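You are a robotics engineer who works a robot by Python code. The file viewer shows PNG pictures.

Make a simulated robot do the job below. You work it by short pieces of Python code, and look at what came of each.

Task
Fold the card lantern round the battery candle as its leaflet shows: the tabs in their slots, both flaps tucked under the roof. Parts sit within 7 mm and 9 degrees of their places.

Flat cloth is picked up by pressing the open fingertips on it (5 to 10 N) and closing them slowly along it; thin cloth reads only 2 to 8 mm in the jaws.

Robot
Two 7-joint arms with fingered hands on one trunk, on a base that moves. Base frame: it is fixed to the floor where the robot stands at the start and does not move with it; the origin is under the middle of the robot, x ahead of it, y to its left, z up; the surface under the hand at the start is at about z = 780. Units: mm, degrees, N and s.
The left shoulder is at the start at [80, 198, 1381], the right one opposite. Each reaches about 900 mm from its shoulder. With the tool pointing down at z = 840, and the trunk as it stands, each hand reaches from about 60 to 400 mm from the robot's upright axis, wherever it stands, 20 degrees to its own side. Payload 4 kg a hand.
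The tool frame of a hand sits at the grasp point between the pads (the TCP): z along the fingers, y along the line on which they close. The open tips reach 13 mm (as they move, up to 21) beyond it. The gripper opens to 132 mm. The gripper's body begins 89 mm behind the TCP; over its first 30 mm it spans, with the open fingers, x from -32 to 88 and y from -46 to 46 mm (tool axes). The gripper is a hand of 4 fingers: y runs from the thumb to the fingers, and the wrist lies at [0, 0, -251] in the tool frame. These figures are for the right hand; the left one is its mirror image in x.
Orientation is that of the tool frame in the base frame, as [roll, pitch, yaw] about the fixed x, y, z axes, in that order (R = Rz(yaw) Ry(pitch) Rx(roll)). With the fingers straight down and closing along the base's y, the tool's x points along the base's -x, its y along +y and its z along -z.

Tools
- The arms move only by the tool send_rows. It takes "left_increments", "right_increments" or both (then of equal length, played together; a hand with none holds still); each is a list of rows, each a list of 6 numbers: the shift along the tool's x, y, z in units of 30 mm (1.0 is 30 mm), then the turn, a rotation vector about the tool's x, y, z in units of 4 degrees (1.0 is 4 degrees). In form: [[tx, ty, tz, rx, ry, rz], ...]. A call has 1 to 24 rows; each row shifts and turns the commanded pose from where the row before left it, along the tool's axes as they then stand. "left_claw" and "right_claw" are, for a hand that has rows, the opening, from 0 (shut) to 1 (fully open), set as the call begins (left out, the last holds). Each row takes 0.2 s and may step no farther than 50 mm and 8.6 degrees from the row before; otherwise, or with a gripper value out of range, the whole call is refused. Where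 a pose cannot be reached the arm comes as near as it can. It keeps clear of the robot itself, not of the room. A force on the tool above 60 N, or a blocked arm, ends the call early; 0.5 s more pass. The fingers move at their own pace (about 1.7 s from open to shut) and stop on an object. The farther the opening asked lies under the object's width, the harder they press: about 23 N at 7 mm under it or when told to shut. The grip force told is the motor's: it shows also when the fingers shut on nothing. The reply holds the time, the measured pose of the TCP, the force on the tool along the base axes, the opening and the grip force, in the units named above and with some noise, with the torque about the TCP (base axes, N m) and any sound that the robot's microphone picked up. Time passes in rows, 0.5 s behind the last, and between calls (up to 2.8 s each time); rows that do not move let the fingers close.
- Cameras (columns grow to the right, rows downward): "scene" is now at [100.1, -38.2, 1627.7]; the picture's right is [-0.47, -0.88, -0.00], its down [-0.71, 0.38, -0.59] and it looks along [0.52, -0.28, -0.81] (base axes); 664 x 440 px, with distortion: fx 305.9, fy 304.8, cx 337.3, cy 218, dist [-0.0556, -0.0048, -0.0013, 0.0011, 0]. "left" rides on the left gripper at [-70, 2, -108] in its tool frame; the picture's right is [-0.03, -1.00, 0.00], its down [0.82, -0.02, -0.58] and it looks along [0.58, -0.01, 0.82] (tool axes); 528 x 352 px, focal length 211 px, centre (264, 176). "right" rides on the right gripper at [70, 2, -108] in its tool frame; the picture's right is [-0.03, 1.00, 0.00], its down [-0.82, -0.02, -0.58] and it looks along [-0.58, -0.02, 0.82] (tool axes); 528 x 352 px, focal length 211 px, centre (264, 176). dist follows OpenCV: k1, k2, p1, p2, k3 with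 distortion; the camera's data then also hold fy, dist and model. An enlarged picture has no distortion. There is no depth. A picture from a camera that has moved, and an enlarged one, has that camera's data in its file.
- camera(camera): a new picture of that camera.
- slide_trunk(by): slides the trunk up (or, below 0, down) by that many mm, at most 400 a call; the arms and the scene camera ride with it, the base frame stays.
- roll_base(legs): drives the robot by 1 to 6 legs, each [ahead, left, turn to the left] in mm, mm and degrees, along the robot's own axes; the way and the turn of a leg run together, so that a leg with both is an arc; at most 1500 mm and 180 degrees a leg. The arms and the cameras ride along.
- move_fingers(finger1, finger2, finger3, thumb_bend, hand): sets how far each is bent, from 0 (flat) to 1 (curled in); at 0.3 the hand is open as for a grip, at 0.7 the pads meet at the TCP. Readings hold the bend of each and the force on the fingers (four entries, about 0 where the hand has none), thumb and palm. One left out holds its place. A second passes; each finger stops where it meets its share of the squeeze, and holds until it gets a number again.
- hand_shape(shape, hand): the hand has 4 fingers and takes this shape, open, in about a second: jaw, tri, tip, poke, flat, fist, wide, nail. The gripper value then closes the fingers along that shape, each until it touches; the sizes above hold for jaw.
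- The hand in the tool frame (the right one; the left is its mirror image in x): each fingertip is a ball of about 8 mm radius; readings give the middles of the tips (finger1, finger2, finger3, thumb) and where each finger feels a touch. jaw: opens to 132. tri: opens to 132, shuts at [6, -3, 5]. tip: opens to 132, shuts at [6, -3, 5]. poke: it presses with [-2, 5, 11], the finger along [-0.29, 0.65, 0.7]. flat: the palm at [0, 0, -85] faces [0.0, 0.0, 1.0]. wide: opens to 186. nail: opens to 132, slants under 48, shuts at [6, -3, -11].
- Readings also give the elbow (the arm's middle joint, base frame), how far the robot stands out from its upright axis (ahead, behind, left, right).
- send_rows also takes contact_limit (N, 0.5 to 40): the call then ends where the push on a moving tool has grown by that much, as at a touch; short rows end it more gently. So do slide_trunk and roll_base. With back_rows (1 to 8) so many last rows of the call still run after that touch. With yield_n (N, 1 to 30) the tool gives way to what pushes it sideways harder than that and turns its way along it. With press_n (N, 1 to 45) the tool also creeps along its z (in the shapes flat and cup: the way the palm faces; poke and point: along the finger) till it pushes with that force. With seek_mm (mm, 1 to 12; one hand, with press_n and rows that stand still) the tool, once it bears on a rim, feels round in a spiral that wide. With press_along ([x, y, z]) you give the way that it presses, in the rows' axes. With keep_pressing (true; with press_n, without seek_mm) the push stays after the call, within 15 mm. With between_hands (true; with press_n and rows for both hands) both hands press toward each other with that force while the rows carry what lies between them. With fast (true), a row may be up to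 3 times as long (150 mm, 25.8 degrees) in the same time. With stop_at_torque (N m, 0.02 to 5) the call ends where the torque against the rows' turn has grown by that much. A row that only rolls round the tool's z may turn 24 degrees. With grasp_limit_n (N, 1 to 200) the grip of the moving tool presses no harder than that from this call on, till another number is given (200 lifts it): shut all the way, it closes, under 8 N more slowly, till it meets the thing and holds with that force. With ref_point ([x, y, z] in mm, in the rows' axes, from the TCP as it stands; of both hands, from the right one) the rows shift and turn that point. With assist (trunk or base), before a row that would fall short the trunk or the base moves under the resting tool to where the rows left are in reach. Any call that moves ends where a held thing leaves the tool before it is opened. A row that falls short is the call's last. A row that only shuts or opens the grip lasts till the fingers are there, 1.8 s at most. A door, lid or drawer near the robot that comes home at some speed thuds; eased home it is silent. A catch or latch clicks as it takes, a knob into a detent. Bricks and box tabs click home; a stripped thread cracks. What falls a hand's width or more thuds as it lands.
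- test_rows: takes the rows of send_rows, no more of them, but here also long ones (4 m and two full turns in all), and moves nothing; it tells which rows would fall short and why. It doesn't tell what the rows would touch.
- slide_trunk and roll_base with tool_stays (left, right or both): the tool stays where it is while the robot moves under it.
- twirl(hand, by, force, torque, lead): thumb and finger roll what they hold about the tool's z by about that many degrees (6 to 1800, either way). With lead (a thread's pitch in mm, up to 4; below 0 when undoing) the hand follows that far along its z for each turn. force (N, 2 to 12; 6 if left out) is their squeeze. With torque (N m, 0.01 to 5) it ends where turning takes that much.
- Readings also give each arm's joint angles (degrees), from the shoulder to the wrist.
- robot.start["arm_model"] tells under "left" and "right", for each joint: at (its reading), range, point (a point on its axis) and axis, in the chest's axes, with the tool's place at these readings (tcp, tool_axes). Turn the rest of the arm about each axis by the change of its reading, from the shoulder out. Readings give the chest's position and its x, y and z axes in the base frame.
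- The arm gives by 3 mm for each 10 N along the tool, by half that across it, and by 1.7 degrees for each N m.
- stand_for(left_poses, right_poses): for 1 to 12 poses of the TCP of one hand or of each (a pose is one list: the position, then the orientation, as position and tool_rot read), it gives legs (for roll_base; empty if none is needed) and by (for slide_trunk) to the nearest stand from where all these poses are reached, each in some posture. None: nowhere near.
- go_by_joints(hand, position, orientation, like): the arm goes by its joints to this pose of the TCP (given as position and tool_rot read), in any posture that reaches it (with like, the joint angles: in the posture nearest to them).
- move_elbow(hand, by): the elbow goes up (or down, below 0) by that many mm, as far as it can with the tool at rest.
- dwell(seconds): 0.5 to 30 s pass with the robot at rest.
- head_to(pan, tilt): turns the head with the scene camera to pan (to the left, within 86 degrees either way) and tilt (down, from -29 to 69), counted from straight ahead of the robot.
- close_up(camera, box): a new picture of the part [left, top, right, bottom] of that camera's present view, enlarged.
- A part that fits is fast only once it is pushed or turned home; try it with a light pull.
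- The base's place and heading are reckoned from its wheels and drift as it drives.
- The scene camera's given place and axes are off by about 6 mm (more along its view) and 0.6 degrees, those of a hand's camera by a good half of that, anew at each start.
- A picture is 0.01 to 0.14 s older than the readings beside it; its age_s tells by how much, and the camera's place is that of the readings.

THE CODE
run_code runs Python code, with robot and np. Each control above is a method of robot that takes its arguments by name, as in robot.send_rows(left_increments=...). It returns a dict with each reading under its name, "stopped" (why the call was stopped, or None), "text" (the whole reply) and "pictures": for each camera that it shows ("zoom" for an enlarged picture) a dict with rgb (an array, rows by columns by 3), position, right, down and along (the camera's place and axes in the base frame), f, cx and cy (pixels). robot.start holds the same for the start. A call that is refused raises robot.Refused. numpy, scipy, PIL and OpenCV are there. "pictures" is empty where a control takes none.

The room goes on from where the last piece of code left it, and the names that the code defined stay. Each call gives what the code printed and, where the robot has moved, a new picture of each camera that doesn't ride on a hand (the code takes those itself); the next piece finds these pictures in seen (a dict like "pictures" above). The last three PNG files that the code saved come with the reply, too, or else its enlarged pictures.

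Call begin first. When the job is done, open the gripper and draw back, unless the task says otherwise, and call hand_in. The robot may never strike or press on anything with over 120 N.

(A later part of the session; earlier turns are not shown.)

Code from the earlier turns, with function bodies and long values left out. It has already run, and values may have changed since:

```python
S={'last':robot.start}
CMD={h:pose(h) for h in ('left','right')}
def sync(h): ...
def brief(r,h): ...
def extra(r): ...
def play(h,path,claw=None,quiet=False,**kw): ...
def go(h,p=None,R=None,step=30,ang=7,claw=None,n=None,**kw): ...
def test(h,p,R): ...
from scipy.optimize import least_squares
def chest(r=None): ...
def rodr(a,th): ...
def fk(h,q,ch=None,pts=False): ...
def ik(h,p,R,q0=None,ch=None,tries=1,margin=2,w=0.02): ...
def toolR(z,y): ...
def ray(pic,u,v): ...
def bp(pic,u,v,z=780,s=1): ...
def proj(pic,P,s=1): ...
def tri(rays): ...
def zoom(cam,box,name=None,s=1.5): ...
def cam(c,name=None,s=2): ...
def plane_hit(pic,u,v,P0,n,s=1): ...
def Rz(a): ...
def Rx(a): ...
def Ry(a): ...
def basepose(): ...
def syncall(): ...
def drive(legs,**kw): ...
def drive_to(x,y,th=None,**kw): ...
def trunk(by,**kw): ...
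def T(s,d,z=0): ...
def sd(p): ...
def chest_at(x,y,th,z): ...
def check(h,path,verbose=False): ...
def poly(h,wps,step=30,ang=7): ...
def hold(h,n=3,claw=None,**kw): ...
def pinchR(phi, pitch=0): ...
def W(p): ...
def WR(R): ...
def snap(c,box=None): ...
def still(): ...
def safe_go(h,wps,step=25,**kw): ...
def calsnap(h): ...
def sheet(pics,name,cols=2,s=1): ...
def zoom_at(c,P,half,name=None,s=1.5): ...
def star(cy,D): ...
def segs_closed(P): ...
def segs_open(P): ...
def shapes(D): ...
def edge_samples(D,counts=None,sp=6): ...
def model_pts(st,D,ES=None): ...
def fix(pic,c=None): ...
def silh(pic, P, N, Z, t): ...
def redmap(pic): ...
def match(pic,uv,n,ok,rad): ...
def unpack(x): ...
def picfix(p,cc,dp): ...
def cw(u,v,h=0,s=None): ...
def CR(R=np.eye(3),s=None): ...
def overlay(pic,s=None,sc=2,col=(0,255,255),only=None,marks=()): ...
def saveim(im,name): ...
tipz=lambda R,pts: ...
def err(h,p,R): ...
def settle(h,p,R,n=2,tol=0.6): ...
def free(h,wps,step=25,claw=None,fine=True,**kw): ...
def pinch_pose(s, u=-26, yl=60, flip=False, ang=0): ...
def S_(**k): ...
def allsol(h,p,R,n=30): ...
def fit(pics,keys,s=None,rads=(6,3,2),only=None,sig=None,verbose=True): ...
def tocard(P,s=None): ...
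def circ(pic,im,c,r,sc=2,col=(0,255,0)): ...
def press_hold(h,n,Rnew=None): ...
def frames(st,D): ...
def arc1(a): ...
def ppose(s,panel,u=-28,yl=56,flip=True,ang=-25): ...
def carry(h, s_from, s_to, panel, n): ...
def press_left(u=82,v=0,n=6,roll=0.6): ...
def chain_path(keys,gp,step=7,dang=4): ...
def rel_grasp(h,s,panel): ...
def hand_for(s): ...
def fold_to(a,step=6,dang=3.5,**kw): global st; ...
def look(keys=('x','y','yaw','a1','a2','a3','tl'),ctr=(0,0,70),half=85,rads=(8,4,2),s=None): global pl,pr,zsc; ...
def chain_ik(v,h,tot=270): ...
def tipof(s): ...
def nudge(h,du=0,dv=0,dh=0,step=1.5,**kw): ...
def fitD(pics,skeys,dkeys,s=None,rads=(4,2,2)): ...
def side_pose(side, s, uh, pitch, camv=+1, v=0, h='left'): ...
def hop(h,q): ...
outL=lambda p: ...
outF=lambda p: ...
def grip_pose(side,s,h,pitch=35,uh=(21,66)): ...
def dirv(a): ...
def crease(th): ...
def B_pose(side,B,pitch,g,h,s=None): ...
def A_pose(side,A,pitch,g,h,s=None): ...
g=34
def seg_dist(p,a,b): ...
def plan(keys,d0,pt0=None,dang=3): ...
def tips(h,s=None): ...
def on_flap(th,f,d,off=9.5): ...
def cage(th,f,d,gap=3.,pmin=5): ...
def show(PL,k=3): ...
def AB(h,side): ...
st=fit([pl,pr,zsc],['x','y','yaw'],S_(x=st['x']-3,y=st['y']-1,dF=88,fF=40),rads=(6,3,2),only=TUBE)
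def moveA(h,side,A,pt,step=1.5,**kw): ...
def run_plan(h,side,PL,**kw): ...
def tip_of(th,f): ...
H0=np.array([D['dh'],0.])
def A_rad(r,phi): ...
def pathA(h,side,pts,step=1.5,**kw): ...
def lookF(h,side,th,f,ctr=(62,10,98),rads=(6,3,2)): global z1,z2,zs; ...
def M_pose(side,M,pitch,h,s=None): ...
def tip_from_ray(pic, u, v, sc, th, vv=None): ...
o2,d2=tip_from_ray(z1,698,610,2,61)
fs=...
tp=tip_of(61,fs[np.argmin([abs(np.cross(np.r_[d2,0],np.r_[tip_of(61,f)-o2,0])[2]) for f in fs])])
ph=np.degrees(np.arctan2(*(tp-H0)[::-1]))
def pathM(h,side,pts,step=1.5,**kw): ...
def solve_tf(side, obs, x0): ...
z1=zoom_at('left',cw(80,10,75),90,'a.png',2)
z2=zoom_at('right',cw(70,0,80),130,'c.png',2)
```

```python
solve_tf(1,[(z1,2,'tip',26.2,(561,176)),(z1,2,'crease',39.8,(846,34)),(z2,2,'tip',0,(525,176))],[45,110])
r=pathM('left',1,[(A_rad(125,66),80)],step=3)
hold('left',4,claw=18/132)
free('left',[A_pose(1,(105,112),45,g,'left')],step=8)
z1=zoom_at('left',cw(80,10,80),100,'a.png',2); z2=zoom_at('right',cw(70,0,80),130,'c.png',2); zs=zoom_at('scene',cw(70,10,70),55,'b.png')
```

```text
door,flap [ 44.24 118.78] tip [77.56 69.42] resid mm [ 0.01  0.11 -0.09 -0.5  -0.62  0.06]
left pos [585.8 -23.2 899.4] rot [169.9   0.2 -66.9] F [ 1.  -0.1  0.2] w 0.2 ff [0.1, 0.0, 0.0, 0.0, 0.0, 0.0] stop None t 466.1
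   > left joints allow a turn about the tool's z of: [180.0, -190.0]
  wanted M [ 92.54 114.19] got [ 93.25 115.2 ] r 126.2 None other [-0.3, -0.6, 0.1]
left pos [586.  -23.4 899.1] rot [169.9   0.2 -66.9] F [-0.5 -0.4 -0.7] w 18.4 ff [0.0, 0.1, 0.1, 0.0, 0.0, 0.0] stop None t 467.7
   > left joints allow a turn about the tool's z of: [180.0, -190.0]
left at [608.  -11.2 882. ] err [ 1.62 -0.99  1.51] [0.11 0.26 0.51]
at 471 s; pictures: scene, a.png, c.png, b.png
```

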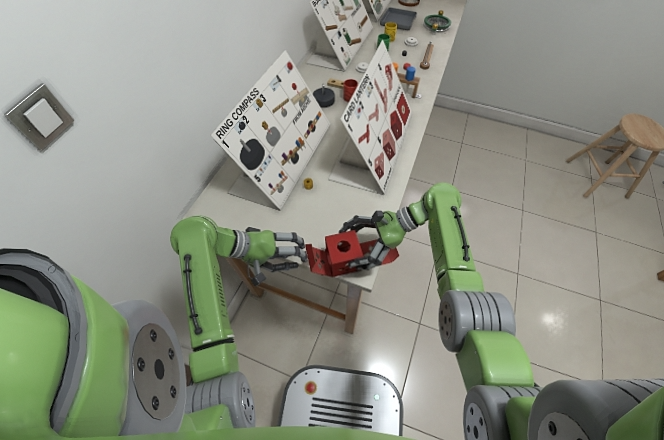

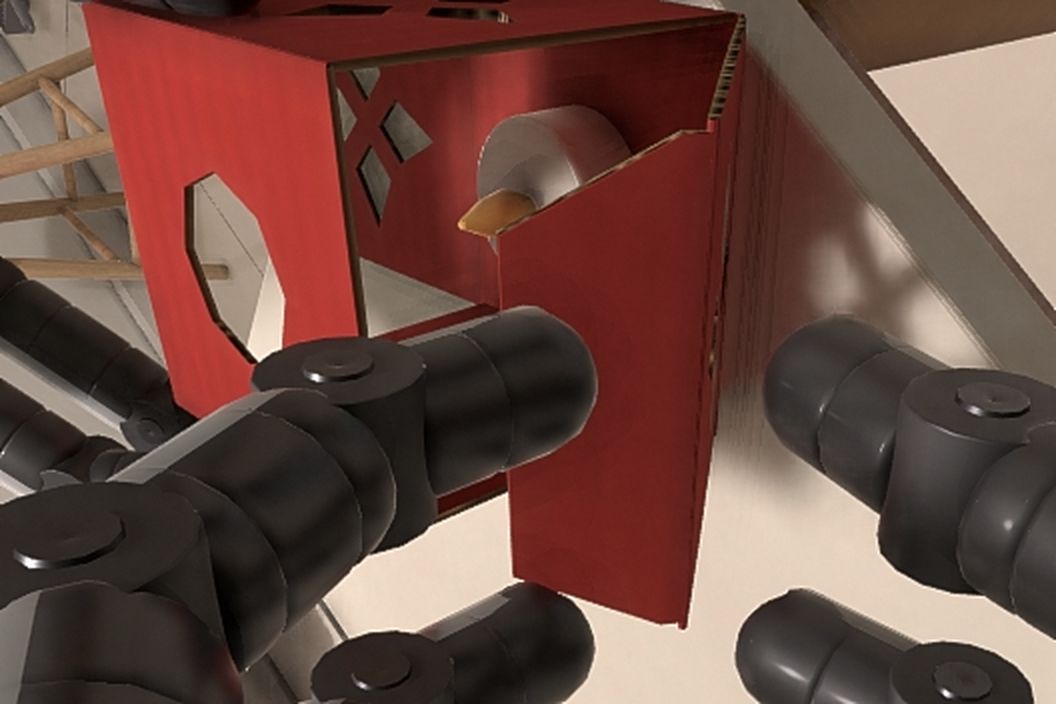

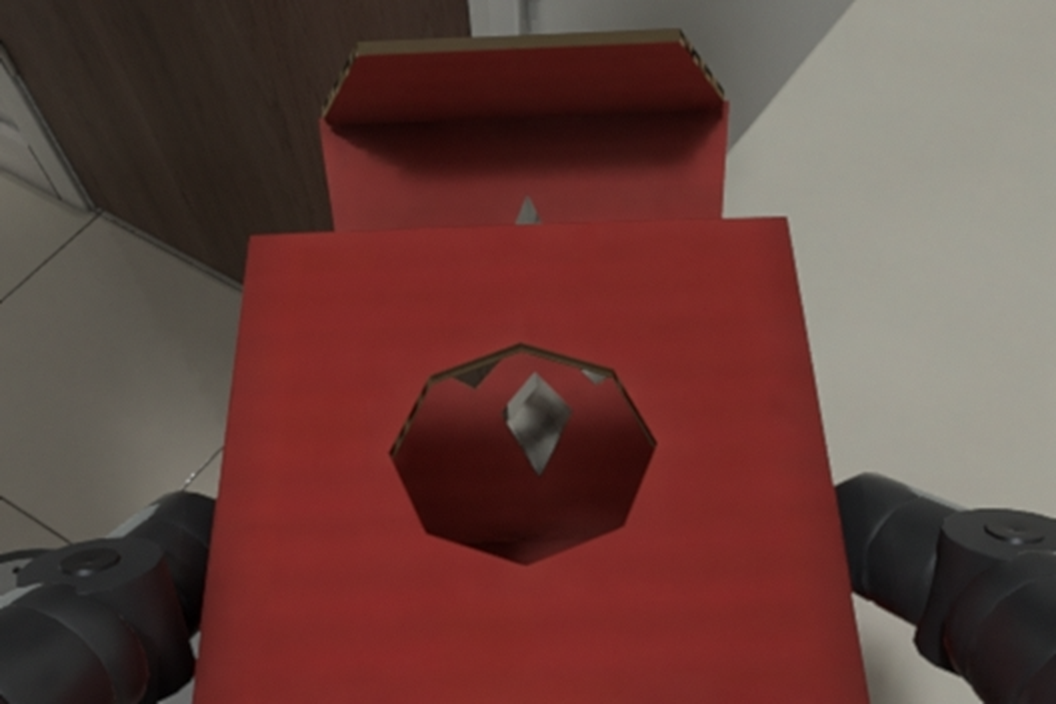

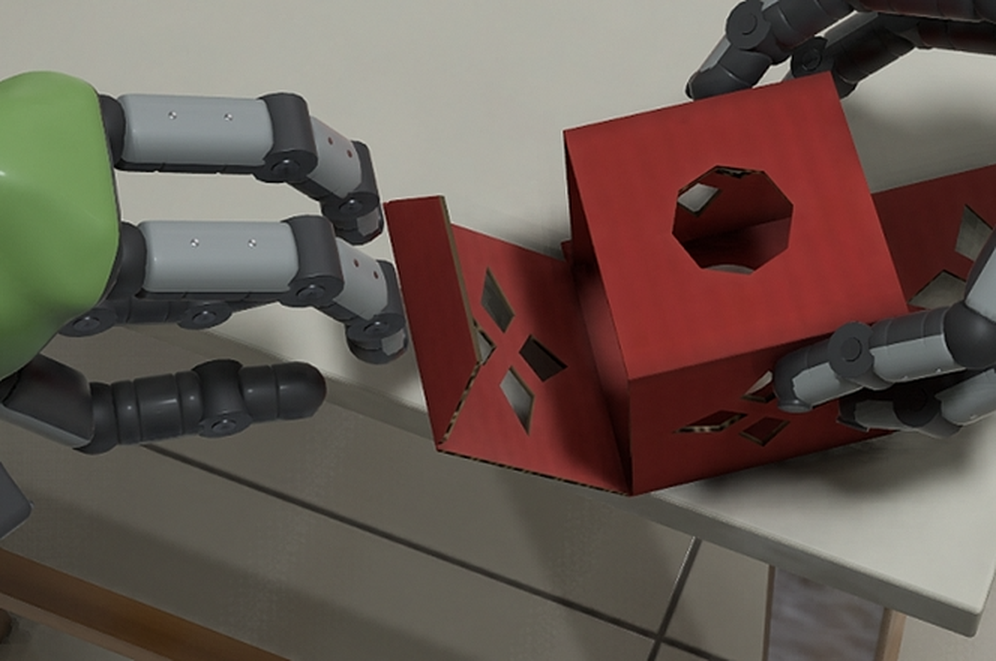

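```python
x=solve_tf(1,[(z1,2,'tip',26.2,(500,233)),(z1,2,'tip',-26.2,(513,576)),(z1,2,'crease',39.8,(715,121)),(z1,2,'crease',-39.8,(683,628)),(z2,2,'tip',26.2,(356,48)),(z2,2,'tip',-26.2,(681,35)),(zs,1.5,'tip',-26.2,(442,196)),(zs,1.5,'crease',39.8,(438,449))],[52,78])
print(tocard(bp(fix(z1),536,158,798.6,2)))
def cage(th,f,d,gap=1.5,pmin=-5):
    A=on_flap(th,f,d,8.8); n=dirv(th-90)
    need=8.8+gap-(A-crease(th))@n; a=np.degrees(np.arcsin(np.clip(need/g,-1,1)))
    return A,max(pmin,a-(90-th))
def plan(keys,d0,dang=2.5):
    out=[]; d=d0; prev=None
    for a,b in zip(keys[:-1],keys[1:]):
        n=max(1,int(max(abs(b[0]-a[0])/1.2,abs(b[1]-a[1])/dang)))
        for i in range(0 if not out else 1,n+1):
            th,f=np.array(a)+(np.array(b)-np.array(a))*i/n; A,pt=cage(th,f,d)
            if prev: d-=8*np.radians((th+f-prev[0])-(pt-prev[1])); A,_=cage(th,f,d)
            prev=(th+f,pt); out.append(dict(th=th,f=f,d=d,A=A,pt=pt))
    return out
PL=plan([(54,76),(64,80),(66,95),(67,112),(73,113),(77.5,112)],17); show(PL,2)
```

```text
door,flap [51.72 74.89] tip [79.2  91.48] resid mm [-1.25  2.83 -0.66  1.5  -0.8   2.51 -0.35  2.05 -0.01  0.73 -1.52  0.85
 -0.94  0.6  -1.05  0.75]
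[ 5.05 13.05 18.6 ]
54.0 76 d 17 A [89.1 89.6] pitch 11 tip [75.1 92.6] flap-E 34.5 A-E 40.5
56.5 77 d 16.9 A [84.8 91.5] pitch 13 tip [70.7 93.6] flap-E 30.1 A-E 36.2
59.0 78 d 16.8 A [80.6 93.1] pitch 16 tip [66.2 94.4] flap-E 25.8 A-E 32.0
61.5 79 d 16.7 A [76.2 94.5] pitch 19 tip [61.8 95. ] flap-E 21.5 A-E 27.8
64.0 80 d 16.6 A [71.9 95.7] pitch 22 tip [57.3 95.4] flap-E 17.2 A-E 23.6
64.7 85 d 16.2 A [69.7 95. ] pitch 24 tip [54.9 93.5] flap-E 14.4 A-E 21.4
65.3 90 d 15.6 A [67.8 94.2] pitch 26 tip [52.7 91.5] flap-E 12.0 A-E 19.4
66.0 95 d 14.9 A [66.1 93.3] pitch 27 tip [50.7 89.3] flap-E 10.1 A-E 17.6
66.3 101 d 14.1 A [65.1 92.1] pitch 27 tip [49.4 86.7] flap-E 9.6 A-E 16.6
66.7 106 d 13.2 A [64.4 90.9] pitch 26 tip [48.4 84. ] flap-E 10.1 A-E 15.8
67.0 112 d 12.2 A [63.9 89.7] pitch 25 tip [47.8 81.2] flap-E 11.6 A-E 15.3
69.4 112 d 12.0 A [60.3 90.5] pitch 26 tip [44.4 81.2] flap-E 9.8 A-E 11.7
71.8 113 d 11.9 A [56.6 91.1] pitch 28 tip [41.  81.1] flap-E 9.0 A-E 8.0
74.5 113 d 11.9 A [52.3 91.8] pitch 31 tip [37.2 81. ] flap-E 8.6 A-E 3.7
77.5 112 d 12.0 A [47.4 92.3] pitch 34 tip [32.9 81. ] flap-E 7.7 A-E -1.0
77.5 112 d 12.0 A [47.4 92.3] pitch 34 tip [32.9 81. ] flap-E 7.7 A-E -1.0
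at 471 s; pictures: none, as the robot has not moved
```

```python
st.update(dF=51.7,fF=75)
s2=fit([snap('left'),snap('right'),zoom_at('scene',cw(20,0,50),70)],['x','y','yaw'],rads=(4,2)); st.update({k:s2[k] for k in ('x','y','yaw')})
free('left',[A_pose(1,(108,96),20,g,'left'),A_pose(1,on_flap(50,75,17,13),10,g,'left')],step=6)
r=run_plan('left',1,[p for p in PL if p['f']<=80.1])
r=play('left',[A_pose(1,p['A'],p['pt'],g,'left') for p in PL if p['f']>80.1 and p['th']<=67.01]); print(AB('left',1),r.get('left_touch'))
def views(h,side,c=(55,10,85),half=90):
    global z1,z2,zs
    c=cw(side*c[0],c[1],c[2]); z1=zoom_at(h,c,half,'a.png',2); z2=zoom_at('right' if h=='left' else 'left',c,110,'c.png',2); zs=zoom_at('scene',c,55,'b.png')
views('left',1)
```

```text
fit {'x': 499.0, 'y': -60.2, 'yaw': 23.2} n [{'floor': 1, 'wall': 2, 'roof': 19, 'doorF': 16, 'flapF': 2, 'doorN': 21}, {'floor': 3, 'wall': 10, 'roof': 4, 'front': 5, 'doorF': 9, 'flapF': 12, 'doorN': 41}, {'floor': 2, 'wall': 4, 'roof': 16, 'front': 19, 'doorF': 30, 'flapF': 8, 'doorN': 18, 'flapN': 8}] rms 0.94
left at [597.4 -16.  852.2] err [-0.17 -2.04  0.49] [ 0.04 -0.09  0.23]
left pos [575.3 -27.9 862.6] rot [111.9   0.1 -66.7] F [0.2 0.3 0. ] w 18.7 ff [0.0, 0.4, 0.0, 0.1, 0.0, 0.1] stop None t 476.2
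   > left joints allow a turn about the tool's z of: [110.0, -260.0]
  wanted A [71.87 95.72] got [71.6  95.99] [84.29 64.55] [None, [18.8, 15.2, 15.0], None, None] other [0.2, -0.5, 0.3]
left pos [568.4 -30.7 856.7] rot [115.3   0.  -66.6] F [ 0.5 -0.1  1.5] w 18.7 ff [0.7, 0.9, 0.1, 0.1, 0.1, 0.1] stop None t 479.0
   > left joints allow a turn about the tool's z of: [120.0, -210.0]
(array([63.25, 89.45]), array([77.92, 58.77])) [[-18.8, 10.7, 9.2], [17.8, 11.4, 8.9], None, None]
at 479 s; pictures: scene, a.png, c.png, b.png
```

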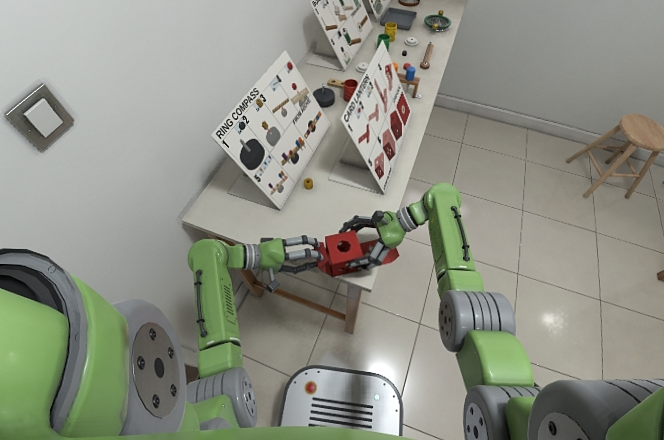

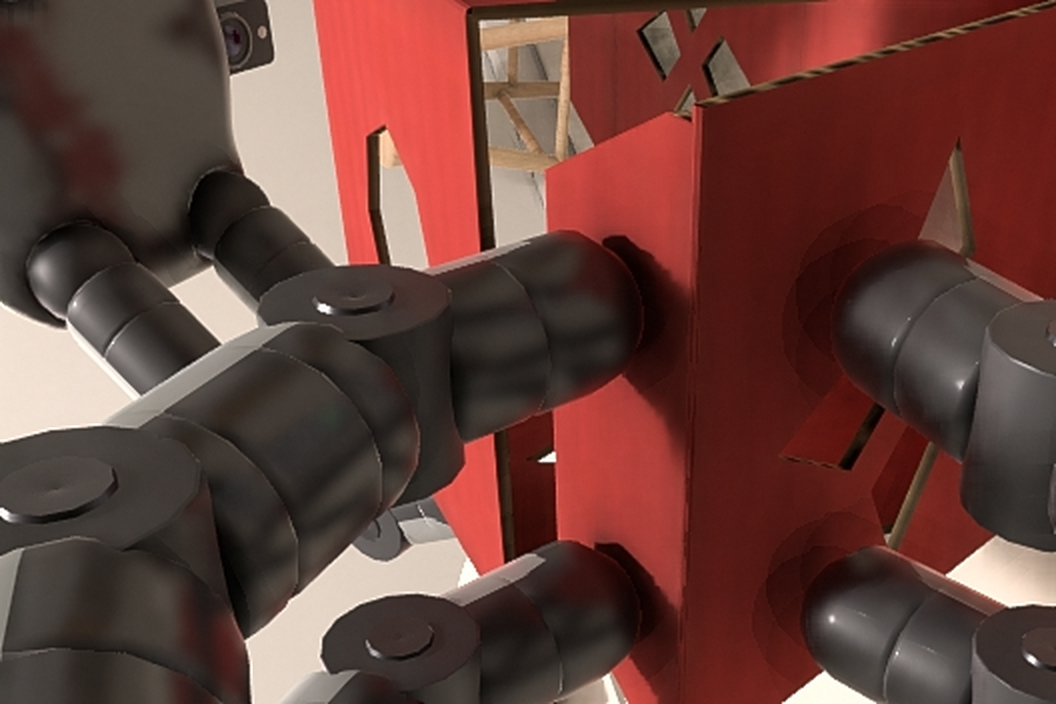

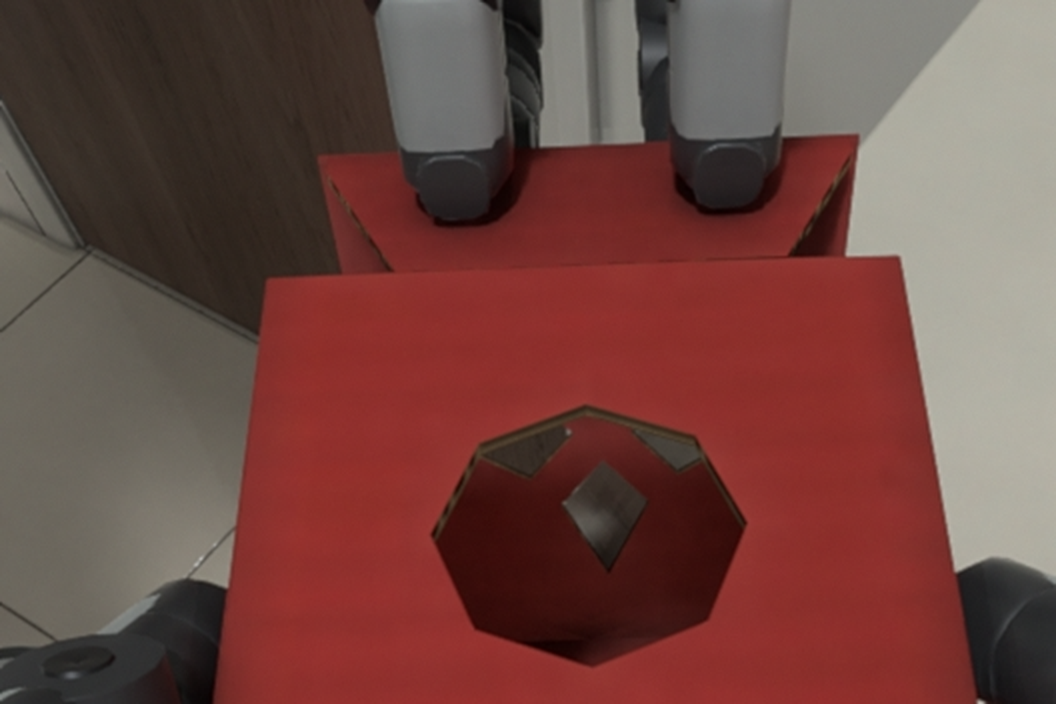

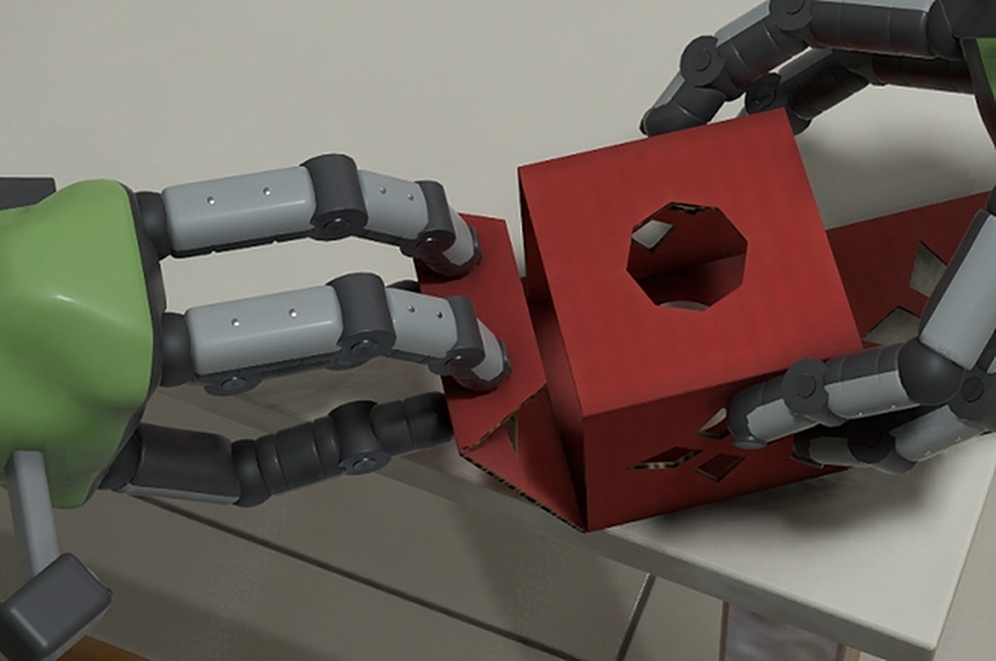

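```python
x=solve_tf(1,[(z1,2,'tip',26.2,(547,172)),(z1,2,'crease',39.8,(696,106)),(z2,2,'crease',39.8,(320,158)),(z2,2,'crease',-39.8,(858,136)),(zs,1.5,'tip',26.2,(547,385)),(zs,1.5,'tip',-26.2,(505,221)),(zs,1.5,'crease',39.8,(460,453))],[67,110])
tp=tip_of(*x); print('tip radius',np.linalg.norm(tp-H0))
if np.linalg.norm(tp-H0)<86.5:
    r=play('left',[A_pose(1,p['A'],p['pt'],g,'left') for p in PL if 67.01<p['th']<=75.6 and p['f']>100],contact_limit=4); print(AB('left',1),r.get('left_touch'))
    views('left',1)
```

```text
door,flap [ 67.88 107.81] tip [46.61 83.37] resid mm [ 0.54  0.14 -0.89  0.59 -0.29 -0.05 -0.14  0.28 -0.35 -0.99 -0.27 -0.1
 -0.28 -0.41]
tip radius 83.51016582657404
left pos [560.7 -34.1 861.2] rot [120.6   0.  -66.5] F [1.1 0.1 1.6] w 19.1 ff [0.6, 1.1, 0.1, 0.1, 0.0, 0.0] stop None t 480.5
   > left joints allow a turn about the tool's z of: [120.0, -150.0]
(array([53.71, 92.77]), array([71.14, 63.59])) [[-17.1, 9.7, 8.2], [17.9, 10.0, 8.3], None, None]
at 481 s; pictures: scene, a.png, c.png, b.png
```

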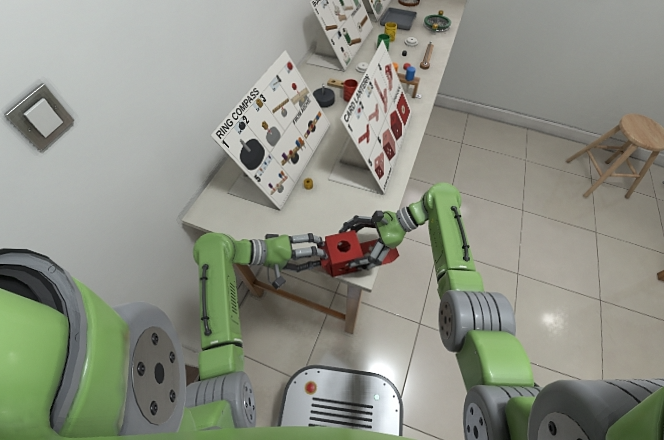

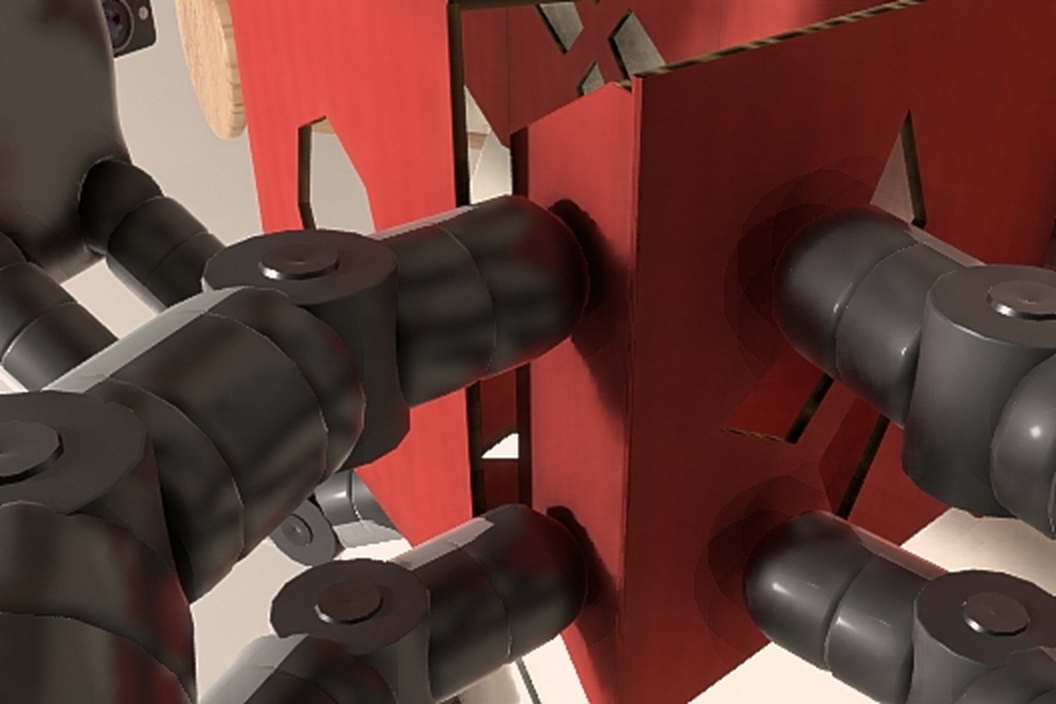

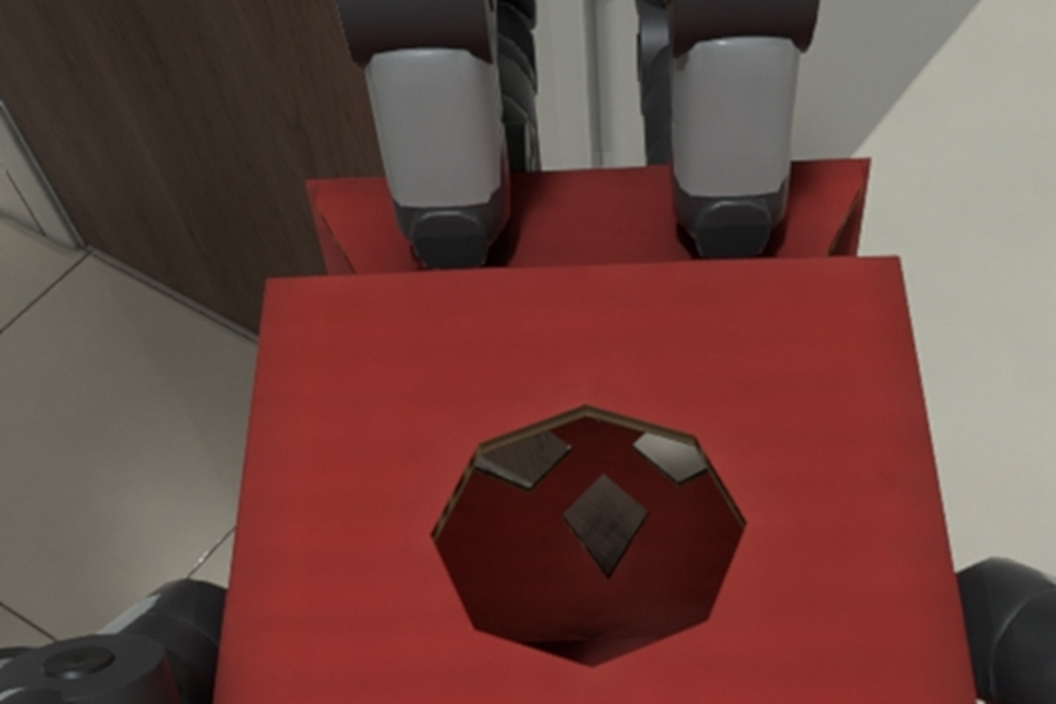

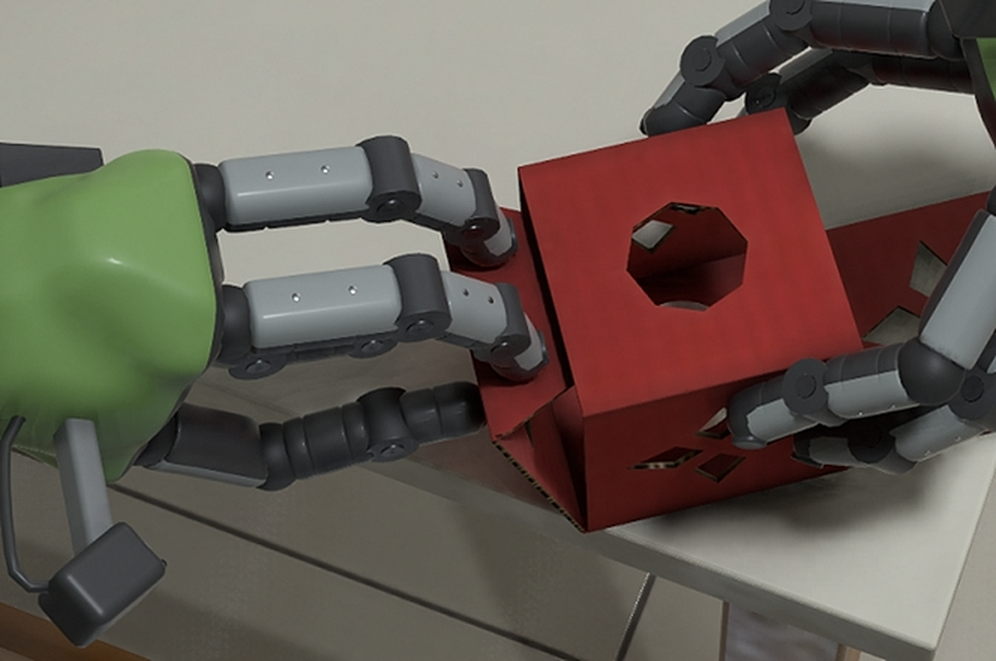

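```python
A0,B0=AB('left',1); pc,Rc=CMD['left']
cmdA=tocard(pc+Rc@[0,0,5]); print(cmdA,(A0+B0)/2)
sync('left')
r=pathA('left',1,[((50.9,92.4),30.5),((50.9,93),26),((51.2,96),21),((52,100),14),((53,103),8)],step=1.2,contact_limit=5)
views('left',1)
```

```text
[60.99 -0.   77.17] [62.43 78.18]
left pos [553.2 -37.1 866. ] rot [ 98.   0. -67.] F [0.2 0.2 0. ] w 19.0 ff [0.0, 0.0, 0.2, 0.0, 0.1, 0.1] stop None t 483.6
   > left joints allow a turn about the tool's z of: [100.0, -260.0]
  wanted A [ 53 103] got [ 51.09 101.77] [55.97 68.12] r 102.2 None other [-1.1, 0.4, -0.1]
at 484 s; pictures: scene, a.png, c.png, b.png
```

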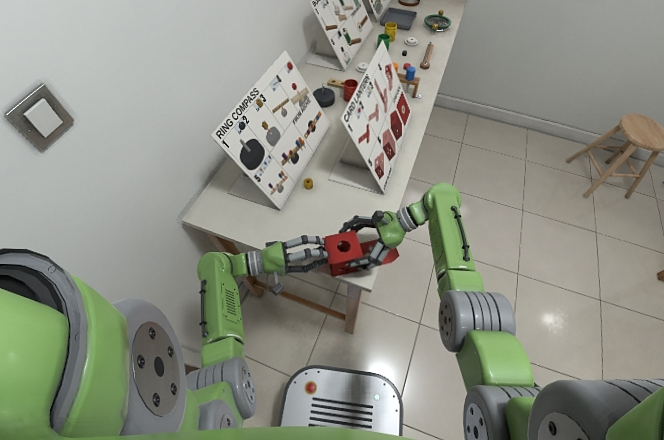

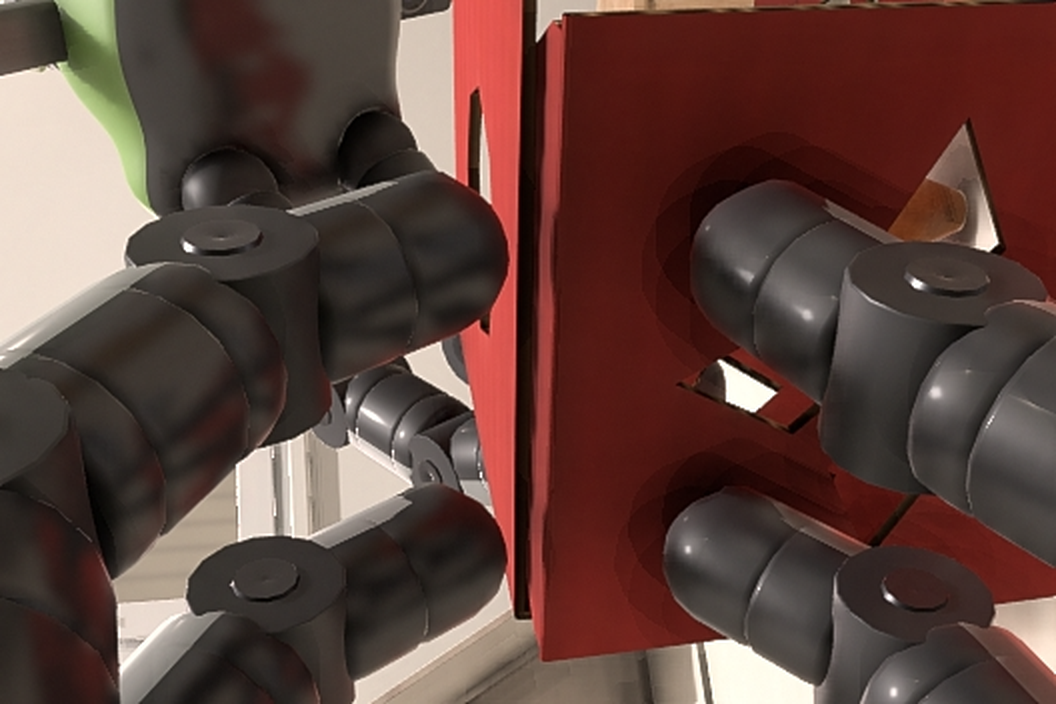

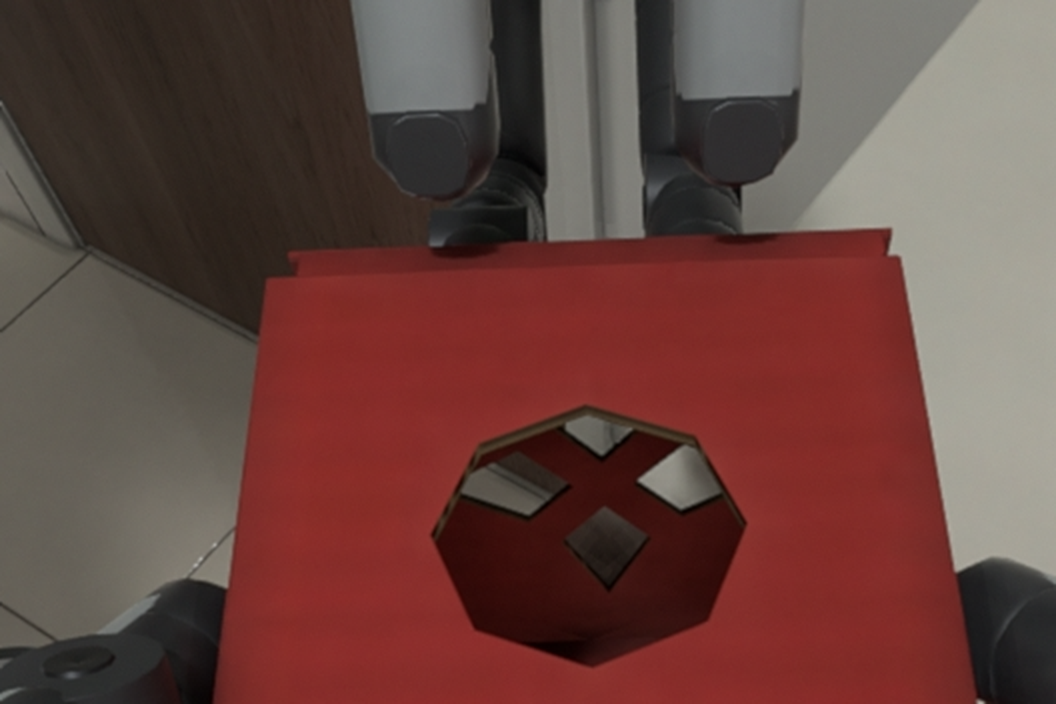

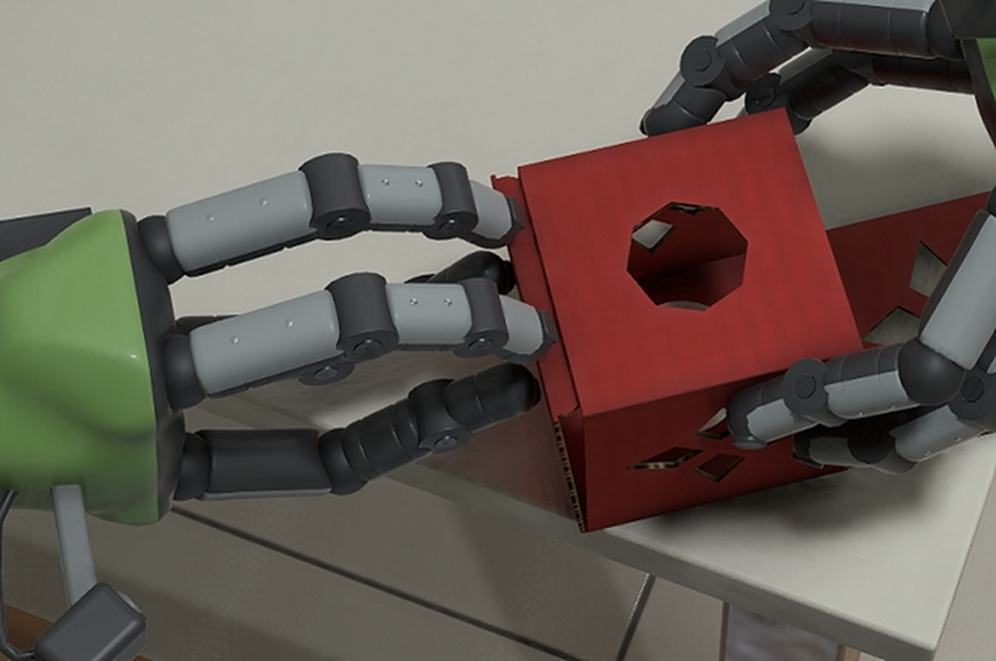

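```python
sync('left')
play('left',poly('left',[B_pose(1,(55,74),6,g,'left')],step=2),quiet=True)
r=play('left',poly('left',[B_pose(1,(46,74),6,g,'left')],step=0.8),contact_limit=3); print(AB('left',1),r['right_force'])
views('left',1)
```

```text
left pos [547.4 -39.5 872.2] rot [ 96.4  -0.1 -67. ] F [2.8 1.  0.7] w 17.8 ff [0.0, 0.1, 1.1, 0.1, 0.8, 0.0] stop stopped in row 10 (left hand): the force on the tool changed by as much as was asked; the commanded pose now lies on the row's line, as far along as the tool got t 487.2
   > left joints allow a turn about the tool's z of: [100.0, -260.0]
   > stopped in row 10 (left hand): the force on the tool changed by as much as was asked; the commanded pose now lies on the row's line, as far along as the tool got
(array([ 45.26, 108.18]), array([49.2 , 74.41])) [-1.0, -0.3, -0.2]
at 487 s; pictures: scene, a.png, c.png, b.png
```

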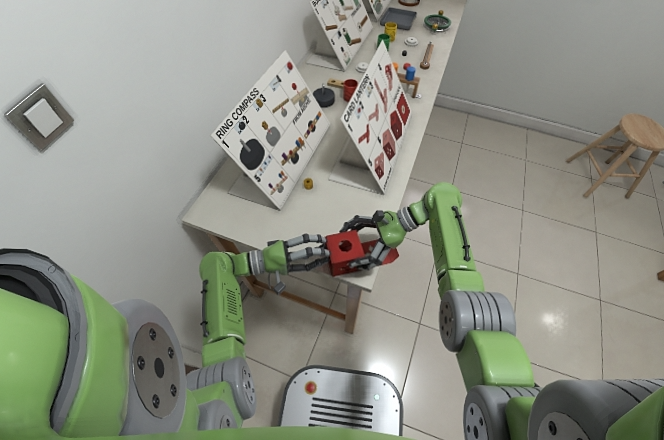

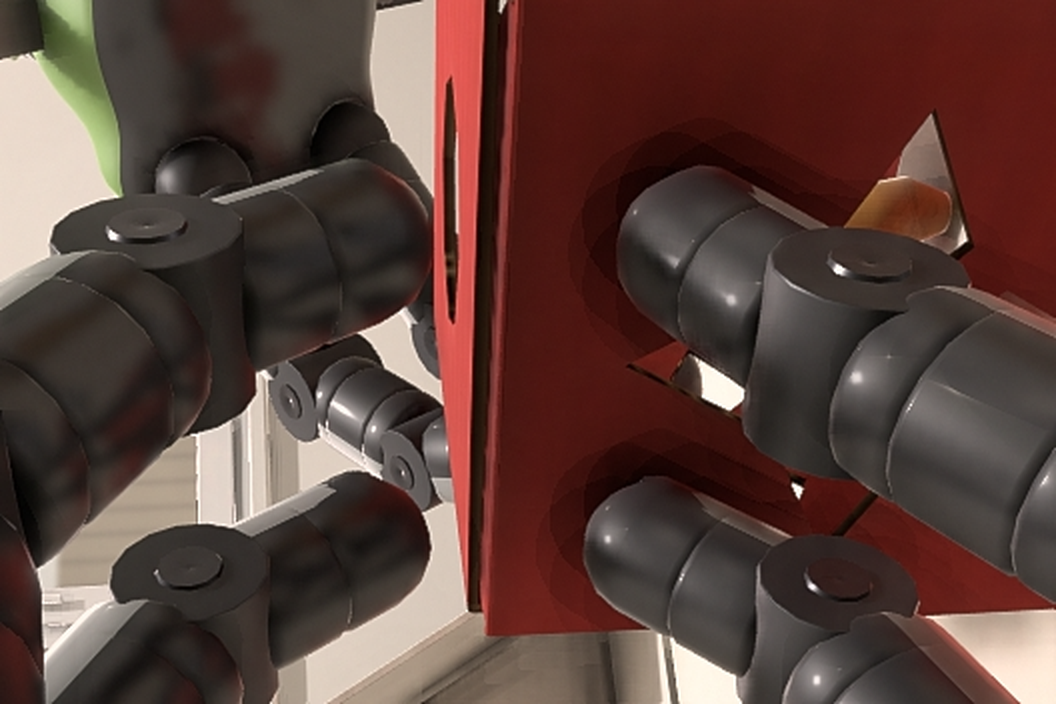

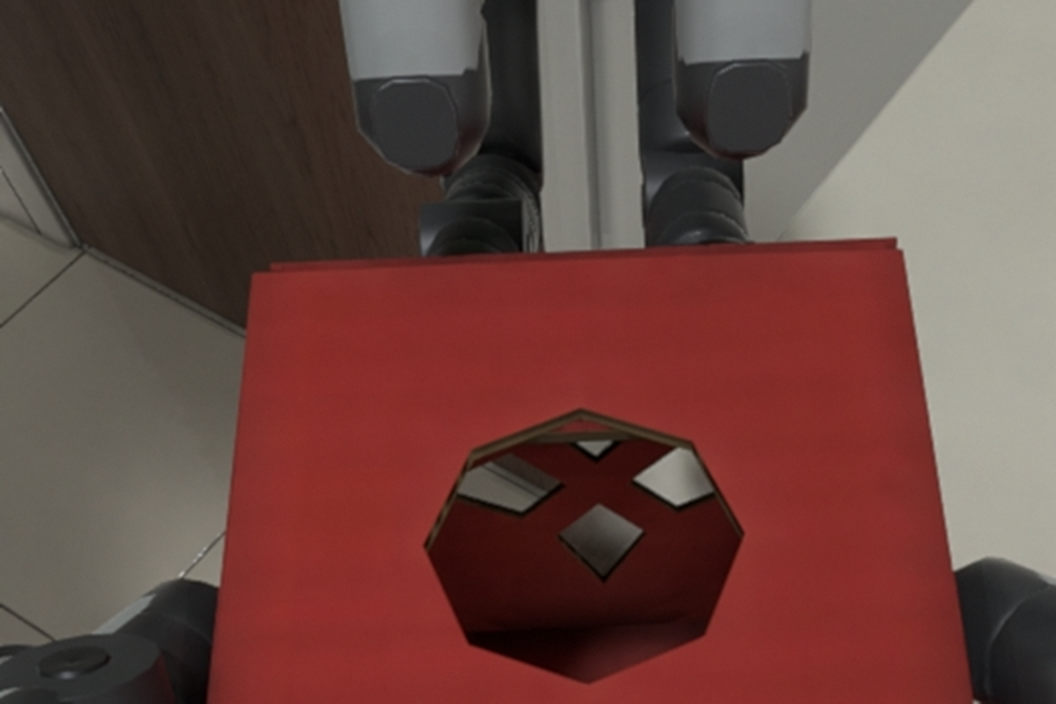

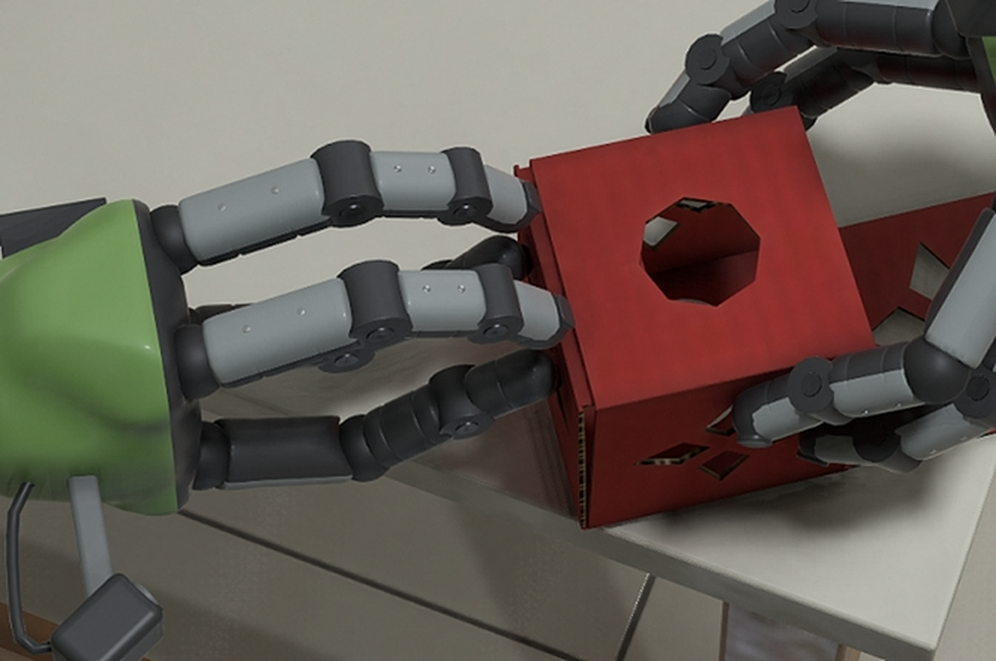

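```python
sync('left')
play('left',poly('left',[B_pose(1,(56,74),6,g,'left'),B_pose(1,(75,74),10,g,'left')],step=2))
still()
pl=snap('left'); pr=snap('right'); zsc=zoom_at('scene',cw(20,0,50),70)
st.update(dF=87,fF=92)
s2=fit([pl,pr,zsc],['x','y','z','yaw','rx','ry','a1','a2','a3','dF'],S_(rx=0,ry=0),rads=(5,3,2))
z1=zoom_at('left',cw(42,36,86),44,'a.png',2); z2=zoom_at('right',cw(30,0,88),100,'c.png',2); zs=zoom_at('scene',cw(30,10,70),55,'b.png')
```

```text
left pos [571.4 -29.7 870.4] rot [ 99.9   0.1 -66.4] F [-0.2 -0.3 -0.3] w 17.3 ff [0.0, 0.0, 0.0, 0.0, 0.1, 0.0] stop None t 490.1
   > left joints allow a turn about the tool's z of: [110.0, -260.0]
fit {'x': 499.2, 'y': -60.3, 'z': 782.2, 'yaw': 22.7, 'rx': -2.2, 'ry': -1.5, 'a1': 90.4, 'a2': 93.5, 'a3': 84.7, 'dF': 86.9} n [{'wall': 4, 'roof': 9, 'front': 5, 'doorF': 9, 'flapF': 5, 'doorN': 14, 'flapN': 2}, {'floor': 2, 'wall': 8, 'roof': 1, 'front': 7, 'doorF': 13, 'doorN': 46}, {'floor': 3, 'wall': 4, 'roof': 12, 'front': 20, 'doorF': 16, 'flapF': 2, 'doorN': 16, 'flapN': 8}] rms 0.86
at 491 s; pictures: scene, a.png, c.png, b.png
```

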